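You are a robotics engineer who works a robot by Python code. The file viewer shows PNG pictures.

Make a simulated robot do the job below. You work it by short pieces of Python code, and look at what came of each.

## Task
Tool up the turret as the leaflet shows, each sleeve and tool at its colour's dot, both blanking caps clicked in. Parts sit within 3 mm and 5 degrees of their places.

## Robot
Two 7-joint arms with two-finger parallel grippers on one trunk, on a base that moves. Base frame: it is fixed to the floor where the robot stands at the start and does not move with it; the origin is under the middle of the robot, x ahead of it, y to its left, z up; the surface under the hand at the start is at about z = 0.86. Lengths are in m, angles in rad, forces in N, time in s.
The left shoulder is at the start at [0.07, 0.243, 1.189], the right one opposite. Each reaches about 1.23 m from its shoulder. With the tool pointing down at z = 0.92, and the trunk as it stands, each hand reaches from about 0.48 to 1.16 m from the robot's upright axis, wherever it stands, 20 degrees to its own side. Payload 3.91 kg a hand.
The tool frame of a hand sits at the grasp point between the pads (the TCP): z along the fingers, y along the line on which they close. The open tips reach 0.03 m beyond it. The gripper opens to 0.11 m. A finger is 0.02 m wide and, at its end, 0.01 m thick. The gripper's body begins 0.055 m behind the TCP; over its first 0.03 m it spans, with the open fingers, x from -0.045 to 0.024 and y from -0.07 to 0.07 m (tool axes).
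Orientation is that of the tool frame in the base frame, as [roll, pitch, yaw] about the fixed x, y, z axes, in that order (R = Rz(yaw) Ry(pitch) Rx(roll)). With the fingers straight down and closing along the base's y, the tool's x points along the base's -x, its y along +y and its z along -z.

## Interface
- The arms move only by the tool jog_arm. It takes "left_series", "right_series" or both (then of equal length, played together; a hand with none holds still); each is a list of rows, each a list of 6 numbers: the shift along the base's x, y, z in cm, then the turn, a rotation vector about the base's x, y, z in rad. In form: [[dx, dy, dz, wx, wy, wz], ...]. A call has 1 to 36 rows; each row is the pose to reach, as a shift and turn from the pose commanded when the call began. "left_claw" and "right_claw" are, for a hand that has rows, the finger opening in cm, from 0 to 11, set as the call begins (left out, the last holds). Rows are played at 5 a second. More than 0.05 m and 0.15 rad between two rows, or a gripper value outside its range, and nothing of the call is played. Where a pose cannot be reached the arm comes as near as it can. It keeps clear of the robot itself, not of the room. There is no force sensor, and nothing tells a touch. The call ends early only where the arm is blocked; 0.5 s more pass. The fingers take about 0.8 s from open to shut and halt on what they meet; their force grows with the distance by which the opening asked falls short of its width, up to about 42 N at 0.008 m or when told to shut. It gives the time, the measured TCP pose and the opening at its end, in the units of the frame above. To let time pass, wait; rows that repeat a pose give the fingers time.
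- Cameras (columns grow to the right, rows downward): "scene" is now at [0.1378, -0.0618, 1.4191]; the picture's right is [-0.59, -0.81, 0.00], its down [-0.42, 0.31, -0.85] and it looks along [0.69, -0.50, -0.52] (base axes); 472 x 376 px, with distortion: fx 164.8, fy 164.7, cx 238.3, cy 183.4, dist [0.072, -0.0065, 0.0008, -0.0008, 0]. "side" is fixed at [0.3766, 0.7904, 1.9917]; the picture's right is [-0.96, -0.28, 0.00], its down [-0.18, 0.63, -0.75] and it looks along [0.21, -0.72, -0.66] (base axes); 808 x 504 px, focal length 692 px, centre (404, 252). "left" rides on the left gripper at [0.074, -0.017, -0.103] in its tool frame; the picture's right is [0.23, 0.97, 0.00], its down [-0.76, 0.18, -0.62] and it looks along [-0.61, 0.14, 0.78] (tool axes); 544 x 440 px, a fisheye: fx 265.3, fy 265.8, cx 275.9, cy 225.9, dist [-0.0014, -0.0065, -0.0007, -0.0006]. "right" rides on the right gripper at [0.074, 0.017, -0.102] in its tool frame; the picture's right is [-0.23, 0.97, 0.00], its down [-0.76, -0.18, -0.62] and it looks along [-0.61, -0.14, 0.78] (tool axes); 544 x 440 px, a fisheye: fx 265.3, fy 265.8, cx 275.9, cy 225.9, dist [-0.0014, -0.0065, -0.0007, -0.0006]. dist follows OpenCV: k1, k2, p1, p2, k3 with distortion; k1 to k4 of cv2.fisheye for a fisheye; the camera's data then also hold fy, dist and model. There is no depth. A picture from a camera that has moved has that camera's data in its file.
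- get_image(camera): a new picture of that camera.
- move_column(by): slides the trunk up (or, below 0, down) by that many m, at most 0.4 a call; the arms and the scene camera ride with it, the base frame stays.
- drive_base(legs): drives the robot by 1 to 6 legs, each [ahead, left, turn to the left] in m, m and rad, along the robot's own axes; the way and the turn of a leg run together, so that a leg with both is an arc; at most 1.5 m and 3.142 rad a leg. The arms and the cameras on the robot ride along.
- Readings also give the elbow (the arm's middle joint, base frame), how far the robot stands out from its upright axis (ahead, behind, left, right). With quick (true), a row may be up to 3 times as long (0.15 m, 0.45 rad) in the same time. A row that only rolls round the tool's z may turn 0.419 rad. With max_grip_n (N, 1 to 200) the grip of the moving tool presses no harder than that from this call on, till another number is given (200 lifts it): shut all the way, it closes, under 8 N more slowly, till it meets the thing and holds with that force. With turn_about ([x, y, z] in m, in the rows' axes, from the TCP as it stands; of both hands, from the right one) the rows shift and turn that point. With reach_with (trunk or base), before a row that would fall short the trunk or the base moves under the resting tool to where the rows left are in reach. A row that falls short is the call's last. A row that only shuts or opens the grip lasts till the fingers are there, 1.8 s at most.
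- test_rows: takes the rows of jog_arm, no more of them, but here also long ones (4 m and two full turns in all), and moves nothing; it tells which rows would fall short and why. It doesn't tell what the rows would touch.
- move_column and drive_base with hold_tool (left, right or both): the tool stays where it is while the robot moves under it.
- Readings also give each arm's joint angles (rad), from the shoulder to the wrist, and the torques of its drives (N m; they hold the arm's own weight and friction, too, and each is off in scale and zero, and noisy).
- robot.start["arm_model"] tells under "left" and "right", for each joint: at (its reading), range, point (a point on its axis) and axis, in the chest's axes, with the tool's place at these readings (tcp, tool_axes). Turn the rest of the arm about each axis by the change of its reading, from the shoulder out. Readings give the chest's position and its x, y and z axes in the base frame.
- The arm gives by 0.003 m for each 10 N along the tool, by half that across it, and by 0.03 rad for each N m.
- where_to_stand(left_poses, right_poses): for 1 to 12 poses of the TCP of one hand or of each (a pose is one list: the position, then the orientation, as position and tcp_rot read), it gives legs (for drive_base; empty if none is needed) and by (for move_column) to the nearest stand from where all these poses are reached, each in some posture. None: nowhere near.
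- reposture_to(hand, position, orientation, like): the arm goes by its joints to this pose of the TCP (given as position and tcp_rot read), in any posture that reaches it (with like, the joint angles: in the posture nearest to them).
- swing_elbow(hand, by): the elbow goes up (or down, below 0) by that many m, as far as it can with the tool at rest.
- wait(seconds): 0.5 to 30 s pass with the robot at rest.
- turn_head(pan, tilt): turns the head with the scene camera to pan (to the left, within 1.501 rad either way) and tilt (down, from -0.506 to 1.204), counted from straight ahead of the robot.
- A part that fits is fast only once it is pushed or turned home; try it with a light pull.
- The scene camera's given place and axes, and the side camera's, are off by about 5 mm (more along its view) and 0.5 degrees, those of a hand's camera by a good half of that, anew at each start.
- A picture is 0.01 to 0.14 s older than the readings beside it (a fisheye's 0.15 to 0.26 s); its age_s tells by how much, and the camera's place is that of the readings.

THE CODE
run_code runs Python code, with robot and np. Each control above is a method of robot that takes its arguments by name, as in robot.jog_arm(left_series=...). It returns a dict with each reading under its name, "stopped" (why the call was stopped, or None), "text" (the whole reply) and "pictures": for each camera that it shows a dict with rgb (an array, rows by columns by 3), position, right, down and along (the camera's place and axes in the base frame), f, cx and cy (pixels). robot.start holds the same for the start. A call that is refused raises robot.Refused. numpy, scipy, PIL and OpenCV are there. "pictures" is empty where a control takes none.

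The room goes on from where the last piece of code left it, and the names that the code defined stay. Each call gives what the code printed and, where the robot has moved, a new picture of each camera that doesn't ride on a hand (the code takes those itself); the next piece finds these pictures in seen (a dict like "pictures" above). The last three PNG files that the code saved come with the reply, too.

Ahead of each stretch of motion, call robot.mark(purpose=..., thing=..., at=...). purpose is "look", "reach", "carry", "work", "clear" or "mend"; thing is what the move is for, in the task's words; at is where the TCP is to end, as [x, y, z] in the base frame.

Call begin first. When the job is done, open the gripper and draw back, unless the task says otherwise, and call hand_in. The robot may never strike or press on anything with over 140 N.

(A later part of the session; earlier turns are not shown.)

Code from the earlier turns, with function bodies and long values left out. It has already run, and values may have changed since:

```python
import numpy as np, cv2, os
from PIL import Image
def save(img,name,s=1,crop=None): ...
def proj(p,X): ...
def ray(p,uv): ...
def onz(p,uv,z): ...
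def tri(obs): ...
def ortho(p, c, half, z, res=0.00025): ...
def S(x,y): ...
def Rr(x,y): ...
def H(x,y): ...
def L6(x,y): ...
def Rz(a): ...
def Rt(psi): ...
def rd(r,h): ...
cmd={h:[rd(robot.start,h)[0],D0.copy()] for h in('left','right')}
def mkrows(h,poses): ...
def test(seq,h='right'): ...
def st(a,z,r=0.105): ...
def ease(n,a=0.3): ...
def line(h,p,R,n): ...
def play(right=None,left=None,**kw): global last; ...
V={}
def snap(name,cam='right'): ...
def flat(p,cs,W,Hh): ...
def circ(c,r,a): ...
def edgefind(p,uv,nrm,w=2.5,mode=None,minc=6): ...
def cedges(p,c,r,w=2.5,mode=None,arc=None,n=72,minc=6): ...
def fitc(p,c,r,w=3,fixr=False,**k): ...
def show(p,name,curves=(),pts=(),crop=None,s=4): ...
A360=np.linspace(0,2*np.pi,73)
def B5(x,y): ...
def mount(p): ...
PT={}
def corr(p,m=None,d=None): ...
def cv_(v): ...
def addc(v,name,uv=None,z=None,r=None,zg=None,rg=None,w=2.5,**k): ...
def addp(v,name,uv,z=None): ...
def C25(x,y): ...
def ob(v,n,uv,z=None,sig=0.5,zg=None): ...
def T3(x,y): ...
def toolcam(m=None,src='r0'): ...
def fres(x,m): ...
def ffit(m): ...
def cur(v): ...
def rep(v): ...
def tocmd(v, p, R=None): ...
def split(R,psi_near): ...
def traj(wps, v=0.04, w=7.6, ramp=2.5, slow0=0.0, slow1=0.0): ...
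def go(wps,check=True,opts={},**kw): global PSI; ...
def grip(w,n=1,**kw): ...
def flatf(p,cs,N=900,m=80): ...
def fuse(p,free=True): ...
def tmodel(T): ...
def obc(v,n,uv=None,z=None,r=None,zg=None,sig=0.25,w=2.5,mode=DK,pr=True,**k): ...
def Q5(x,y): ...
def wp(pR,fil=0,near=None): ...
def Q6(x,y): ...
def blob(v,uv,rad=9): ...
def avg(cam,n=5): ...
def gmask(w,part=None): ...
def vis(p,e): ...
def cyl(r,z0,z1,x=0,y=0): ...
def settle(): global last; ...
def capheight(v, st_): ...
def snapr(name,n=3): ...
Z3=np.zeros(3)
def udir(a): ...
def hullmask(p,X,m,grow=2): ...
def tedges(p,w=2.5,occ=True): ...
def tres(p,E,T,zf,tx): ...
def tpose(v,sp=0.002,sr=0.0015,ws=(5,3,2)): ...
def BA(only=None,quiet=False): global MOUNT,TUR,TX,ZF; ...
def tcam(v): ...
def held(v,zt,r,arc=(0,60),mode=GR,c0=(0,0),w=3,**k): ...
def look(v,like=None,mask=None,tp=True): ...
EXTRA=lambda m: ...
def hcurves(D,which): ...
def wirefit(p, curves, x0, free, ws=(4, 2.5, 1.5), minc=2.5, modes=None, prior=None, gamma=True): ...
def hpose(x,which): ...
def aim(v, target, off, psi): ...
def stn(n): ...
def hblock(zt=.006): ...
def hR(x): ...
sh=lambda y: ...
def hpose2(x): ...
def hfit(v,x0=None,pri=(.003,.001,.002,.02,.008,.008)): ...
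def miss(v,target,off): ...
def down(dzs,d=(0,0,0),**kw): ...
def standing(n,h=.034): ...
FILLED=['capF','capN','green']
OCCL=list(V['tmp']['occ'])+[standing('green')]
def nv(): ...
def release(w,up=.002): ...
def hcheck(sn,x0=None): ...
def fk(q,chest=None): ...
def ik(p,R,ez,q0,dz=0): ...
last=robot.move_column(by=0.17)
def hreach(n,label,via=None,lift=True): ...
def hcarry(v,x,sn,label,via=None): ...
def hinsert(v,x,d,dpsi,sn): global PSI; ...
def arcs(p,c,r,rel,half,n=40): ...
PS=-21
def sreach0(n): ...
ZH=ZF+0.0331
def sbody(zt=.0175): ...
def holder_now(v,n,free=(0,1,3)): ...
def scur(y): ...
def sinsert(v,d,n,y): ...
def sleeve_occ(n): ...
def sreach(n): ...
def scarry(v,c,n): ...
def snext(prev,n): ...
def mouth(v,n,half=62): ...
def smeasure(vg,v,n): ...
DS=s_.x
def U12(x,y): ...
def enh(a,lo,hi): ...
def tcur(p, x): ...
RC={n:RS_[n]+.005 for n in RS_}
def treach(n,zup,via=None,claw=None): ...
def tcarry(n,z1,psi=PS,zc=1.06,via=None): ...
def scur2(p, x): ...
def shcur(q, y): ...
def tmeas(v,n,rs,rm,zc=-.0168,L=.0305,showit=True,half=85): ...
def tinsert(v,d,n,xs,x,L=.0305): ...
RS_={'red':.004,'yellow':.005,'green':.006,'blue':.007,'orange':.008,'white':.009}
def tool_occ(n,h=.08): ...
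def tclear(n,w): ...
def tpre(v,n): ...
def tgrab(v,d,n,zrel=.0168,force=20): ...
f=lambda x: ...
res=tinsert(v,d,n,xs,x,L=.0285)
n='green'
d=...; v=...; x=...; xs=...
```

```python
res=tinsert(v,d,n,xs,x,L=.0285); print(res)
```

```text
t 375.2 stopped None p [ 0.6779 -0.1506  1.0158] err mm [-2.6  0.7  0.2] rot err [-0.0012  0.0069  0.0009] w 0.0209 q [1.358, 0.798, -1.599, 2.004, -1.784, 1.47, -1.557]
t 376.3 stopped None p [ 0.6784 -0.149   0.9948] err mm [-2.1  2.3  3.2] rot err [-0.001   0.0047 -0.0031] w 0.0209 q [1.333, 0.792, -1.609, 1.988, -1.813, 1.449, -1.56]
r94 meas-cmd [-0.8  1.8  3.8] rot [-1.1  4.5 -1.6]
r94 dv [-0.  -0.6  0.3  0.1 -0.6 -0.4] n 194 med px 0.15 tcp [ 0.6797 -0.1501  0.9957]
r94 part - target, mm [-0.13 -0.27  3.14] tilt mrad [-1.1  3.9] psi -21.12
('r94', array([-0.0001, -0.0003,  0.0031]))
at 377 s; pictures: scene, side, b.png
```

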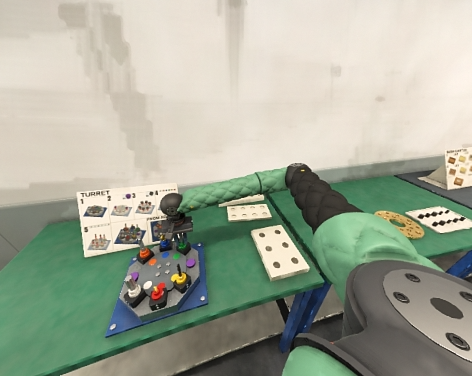

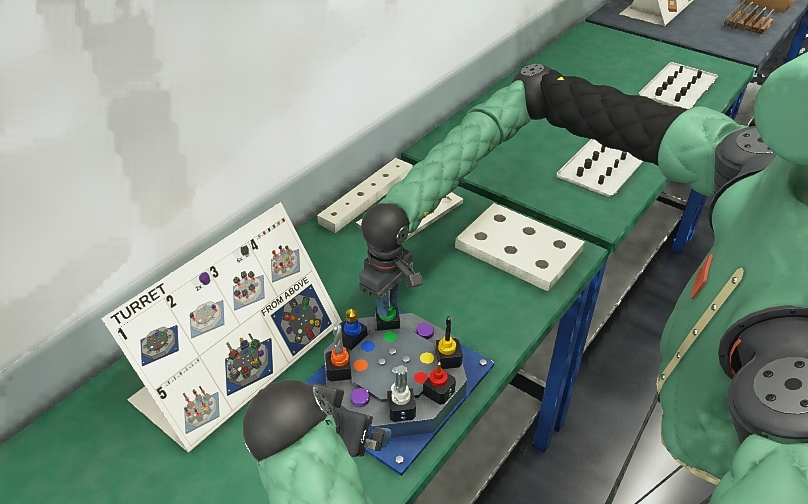

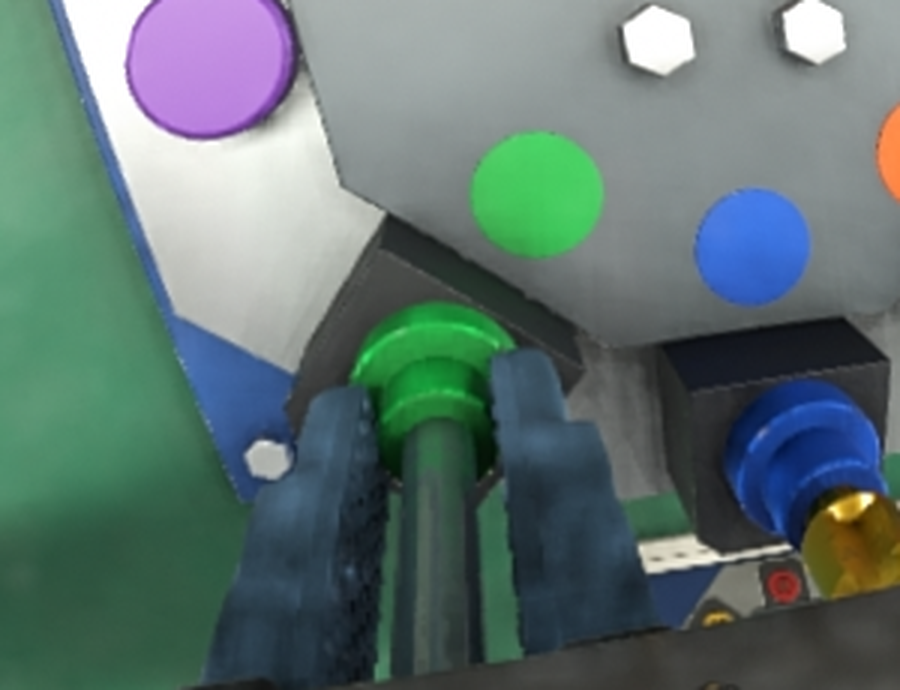

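```python
p0=cmd['right'][0].copy(); e=[0.70,-0.19,1.17]
robot.mark(purpose='clear',thing='green tool',at=e)
release(5.0,up=.004); OCCL.append(tool_occ('green'))
go([([p0[0],p0[1],1.11],PS,0.025,Z3),(e,PS,0,Z3)],opts=dict(v=0.04),right_claw=6.0)
V['tmp']=dict(mask=gmask(.06),filled=list(FILLED),occ=list(OCCL))
v=nv(); look(v,'tmp')
save(V[v]['rgb'],'a.png',4,(170,60,480,300))
s=avg('side'); save(s['rgb'],'b.png',4,(230,250,510,480))
l=avg('left'); save(l['rgb'][::-1,::-1],'c.png',5,(544-400,440-210,544-190,440-40))
```

```text
t 377.7 stopped None p [ 0.6794 -0.1495  0.9975] err mm [-1.1  1.8  1.9] rot err [-0.0028  0.0054 -0.0031] w 0.0504 q [1.335, 0.792, -1.607, 1.99, -1.81, 1.452, -1.559]
rows 7 t 379.4 stopped None p [ 0.6986 -0.1879  1.1722] err mm [-1.4  2.1  2.2] rot err [0.0031 0.0009 0.0009] w 0.06 q [1.513, 0.864, -1.478, 2.011, -1.588, 1.623, -1.628]
r95 meas-cmd [-1.   1.   2.4] rot [ 3.2  0.2 -2.8]
r95 dv [ 1.2  0.3 -0.7  0.3 -0.4 -0.1] n 190 med px 0.12 tcp [ 0.7002 -0.1887  1.1717]
at 380 s; pictures: scene, side, a.png, b.png, c.png
```

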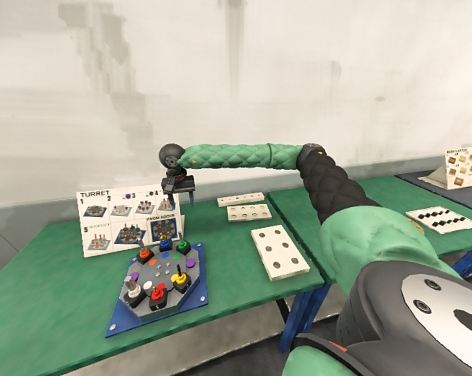

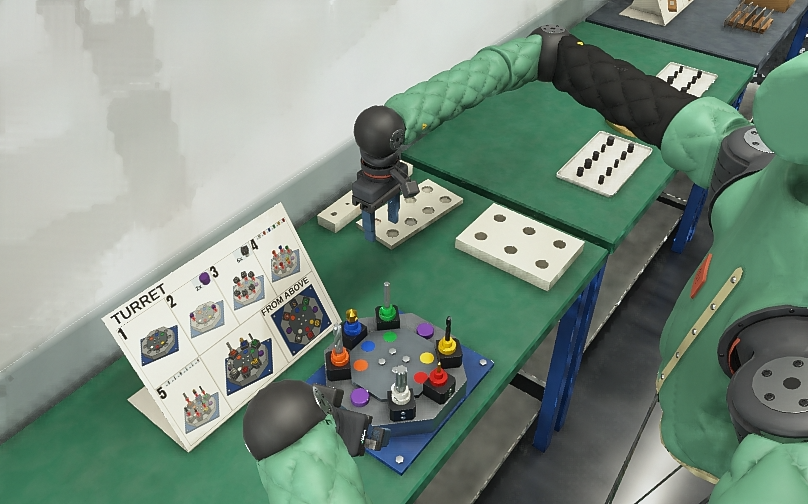

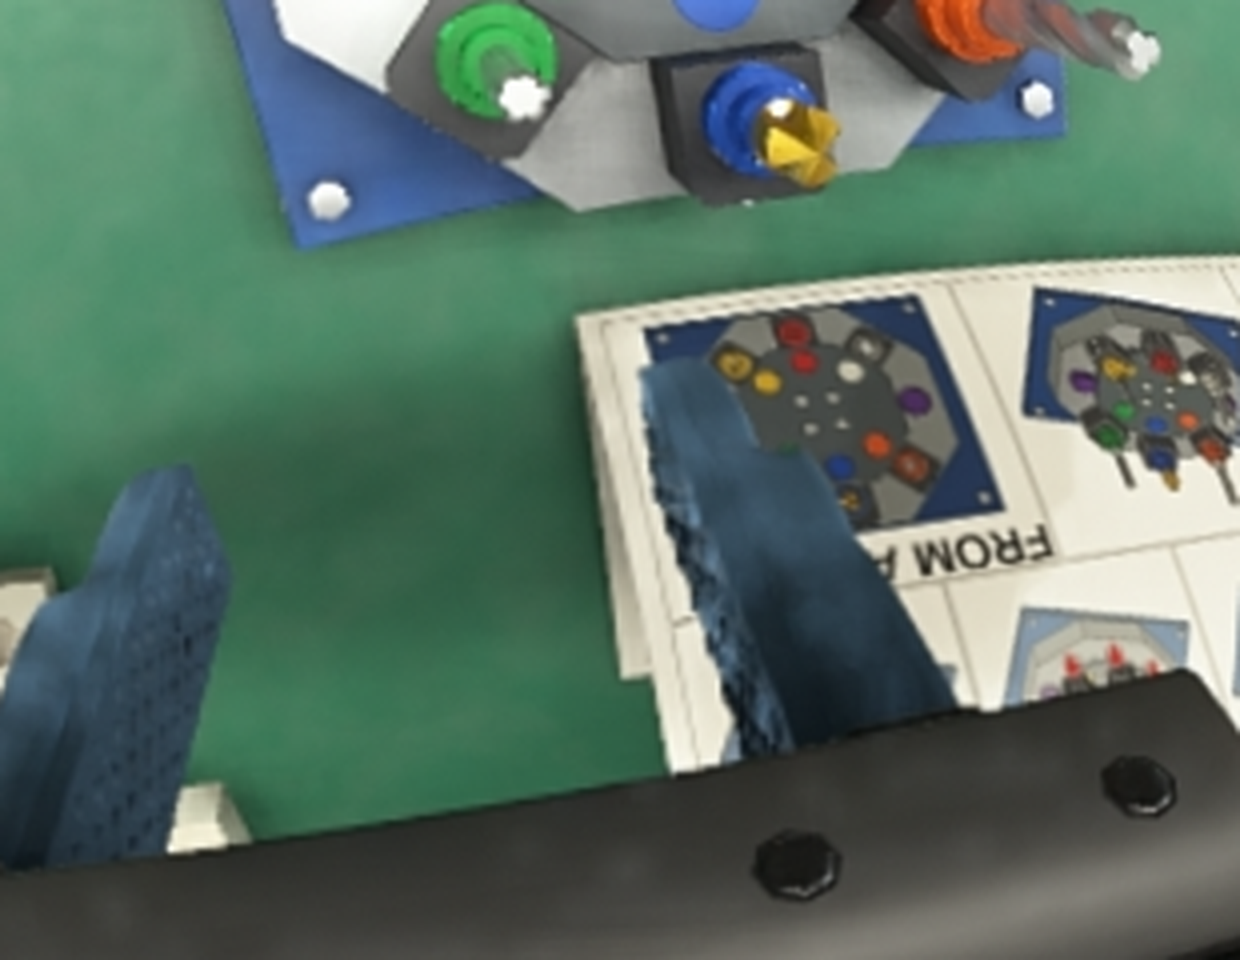

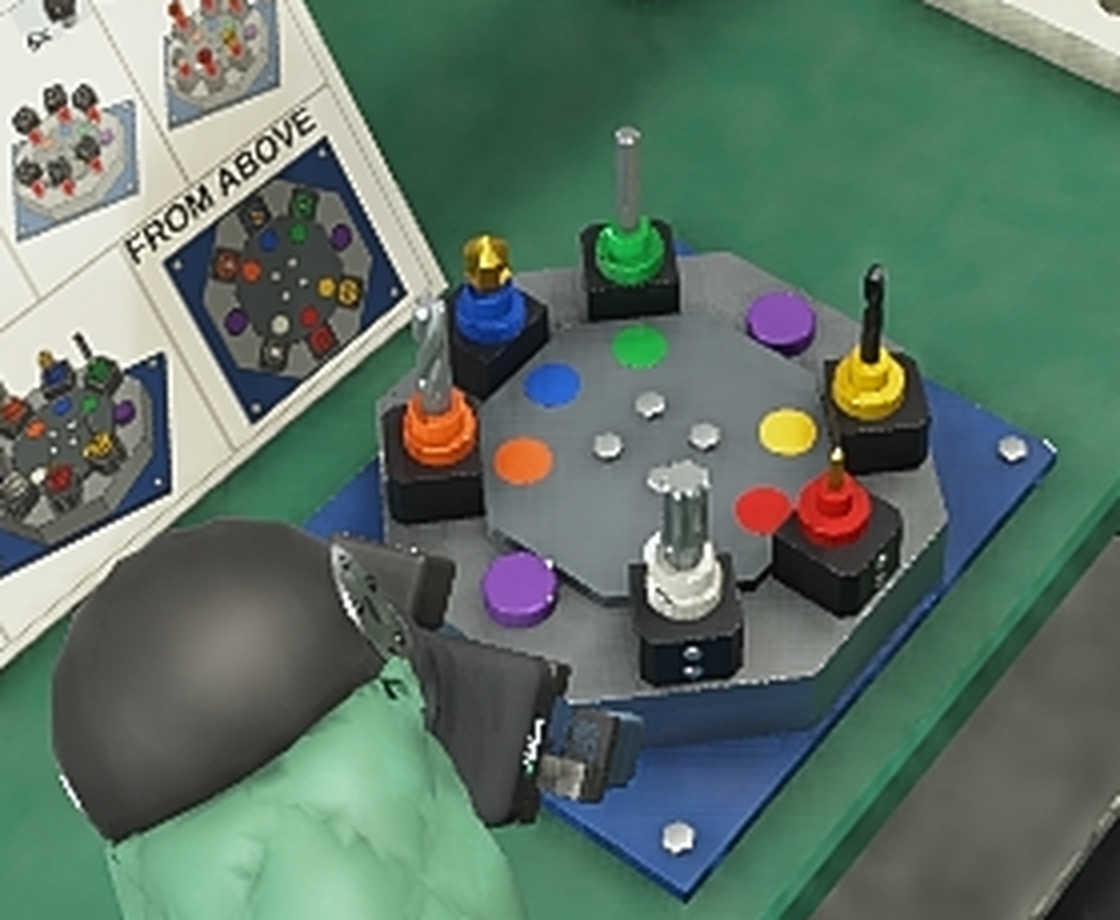

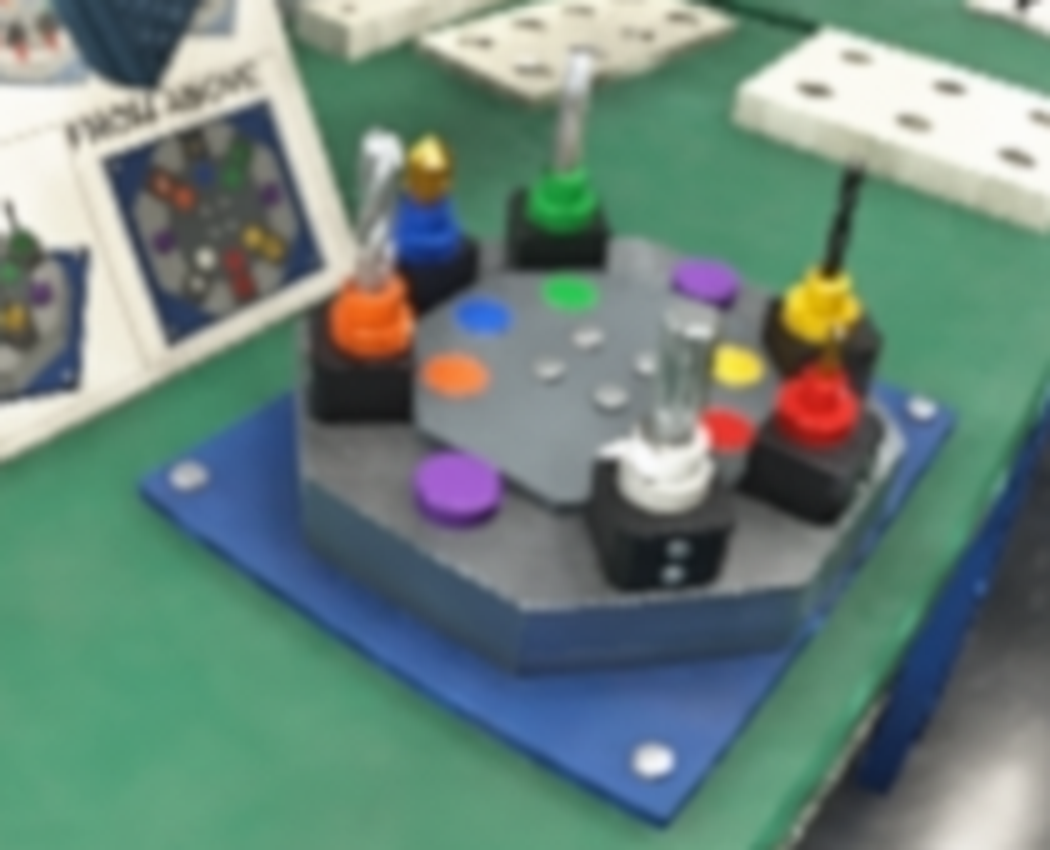

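```python
TIP={'green':.978,'yellow':.9765,'orange':.973,'white':.968,'blue':.945,'red':.9385}
def model(p):
    cs=[]
    for n,h in TIP.items():
        b=PT['b_'+n][:2]
        cs+=[np.array([np.r_[b,z] for z in np.linspace(.98,h+.0655,8)]),circ(np.r_[b,ZH+.010],.0173,A360),circ(np.r_[b,.9785],RC[n],A360)]
    return cs
s=corr(avg('side'),np.zeros(6),DS)
show(s,'a.png',model(s),crop=(315,272,480,425),s=7)
p=cv_(v); show(p,'b.png',model(p),crop=(170,0,480,130),s=4)
s0=robot.start['pictures']['side']['rgb']
Image.fromarray(np.vstack([s0[130:480,80:720],s['rgb'][130:480,80:720].astype(np.uint8)])).resize((1120,1225),Image.LANCZOS).save('c.png')
print(last['text'][:1500])
```

```text
time_s: 379.9
left_position: [0.5984, 0.3215, 1.2513]
left_tcp_rot: [-3.142, 0.612, 1.574]
left_width: 0.1099
left_joint angles: [1.108, 1.321, -0.93, 2.171, 1.997, -1.332, -0.759]
left_joint torques: [18.31, 19.1, 20.01, -0.86, -0.15, 0.54, -0.88]
left_elbow: [0.2265, 0.7601, 1.3038]
right_position: [0.6985, -0.1883, 1.1718]
right_tcp_rot: [3.139, -0.001, 2.772]
right_width: 0.06
right_joint angles: [1.513, 0.864, -1.48, 2.012, -1.59, 1.623, -1.628]
right_joint torques: [41.44, 2.81, 16.7, -1.58, 0.09, -0.01, -0.15]
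right_elbow: [0.4503, -0.6286, 1.3385]
trunk travel left (down, up): [-0.804, 0.136]
robot x, y, heading: [0.0012, -0.0005, 0.001]
stands out: [0.755, 0.27, 0.852, 0.71]
chest position: [0.0119, 0.002, 1.3557]
chest axes: [[1.0, -0.0001, -0.0081], [0.0001, 1.0, -0.0013], [0.0081, 0.0013, 1.0]]
head pan, tilt: [-0.628, 0.538]
at 380 s; pictures: a.png, b.png, c.png
```

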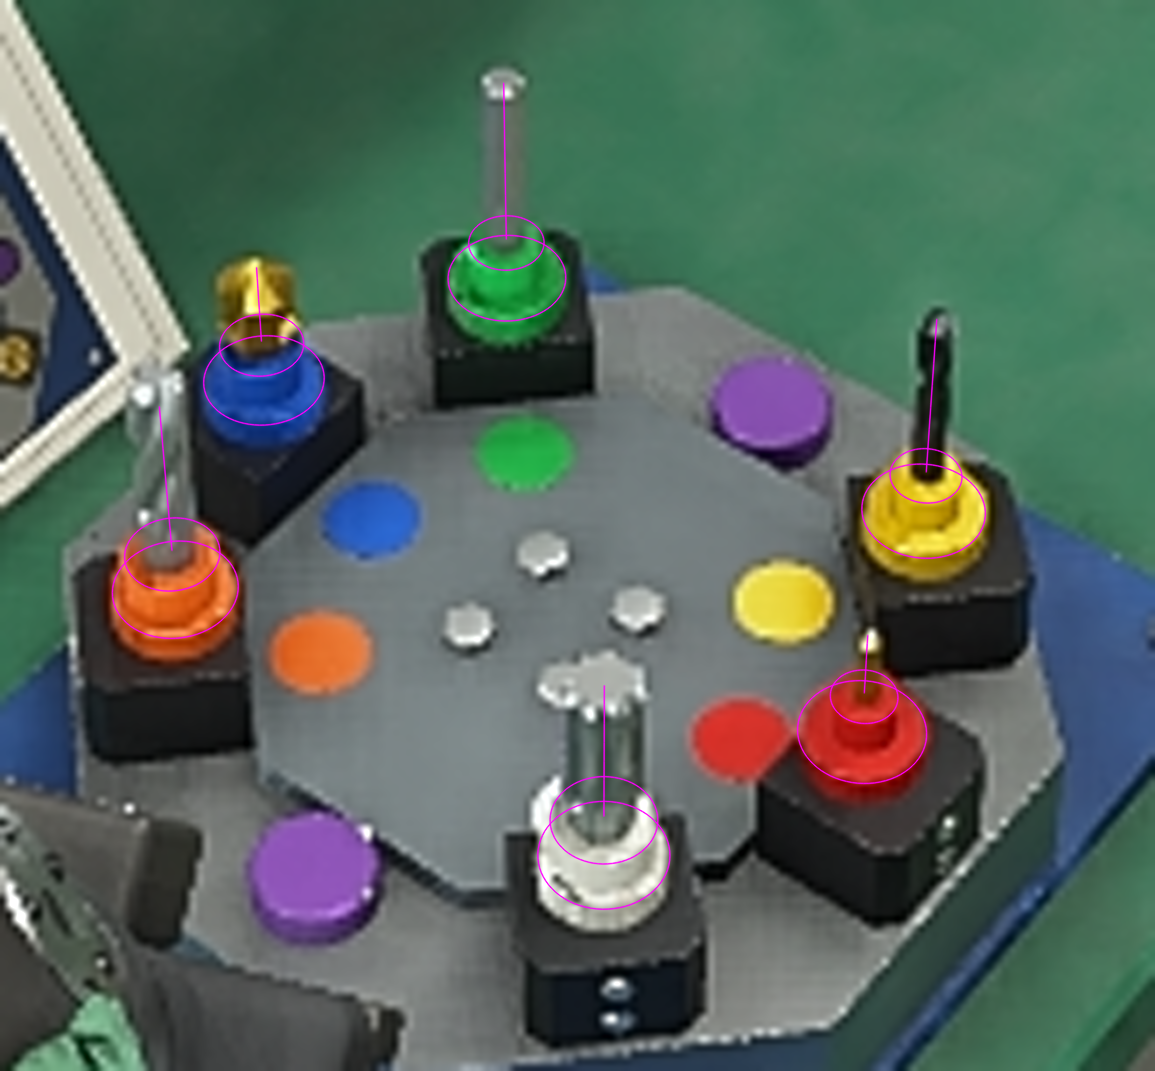

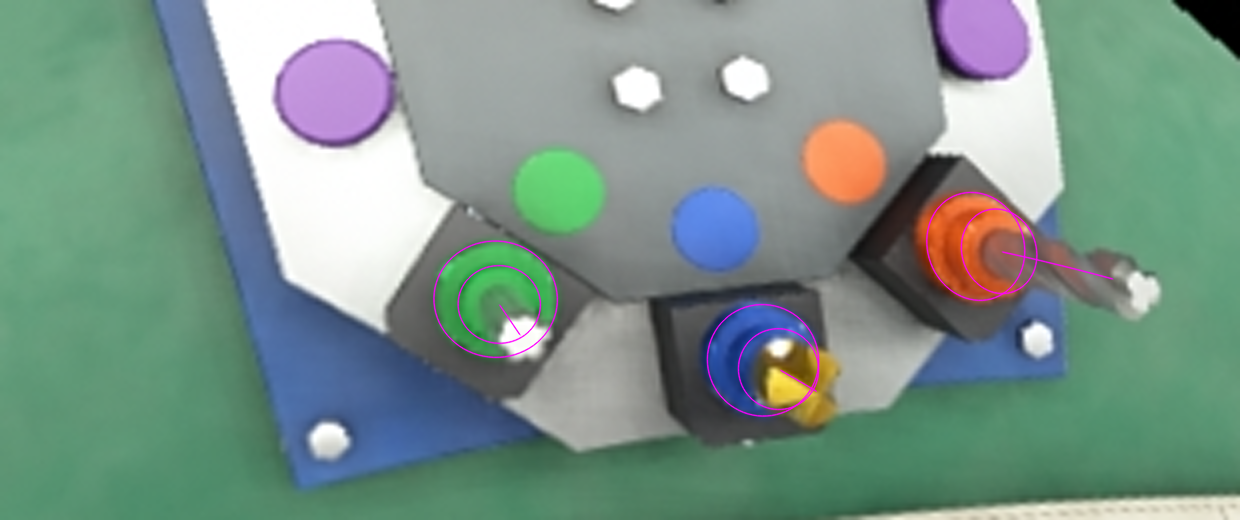

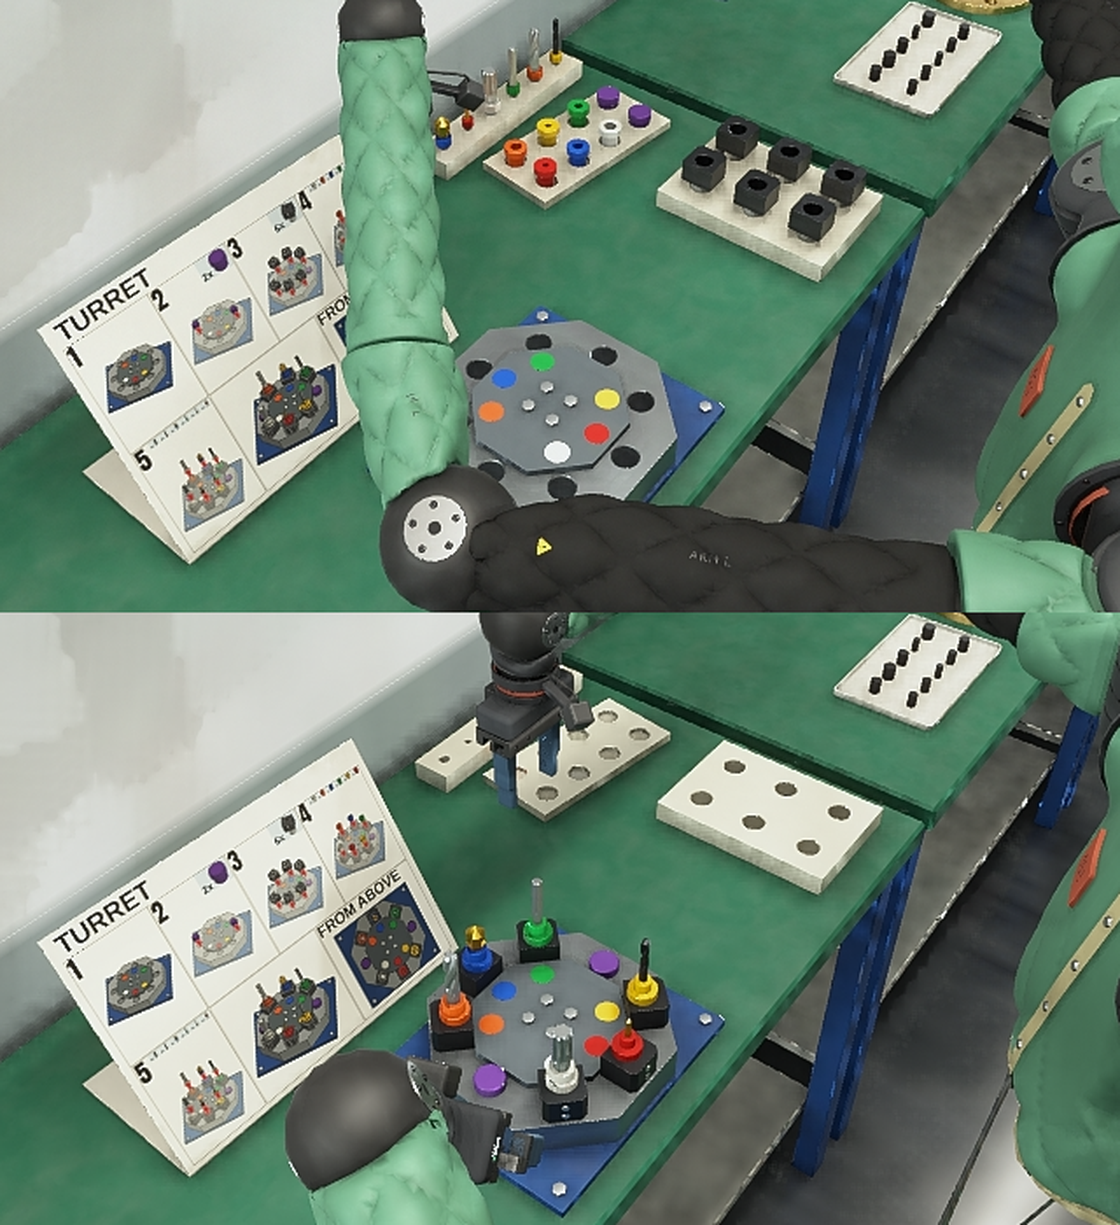

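Request:
hand_in()

```text
Handed in.
```

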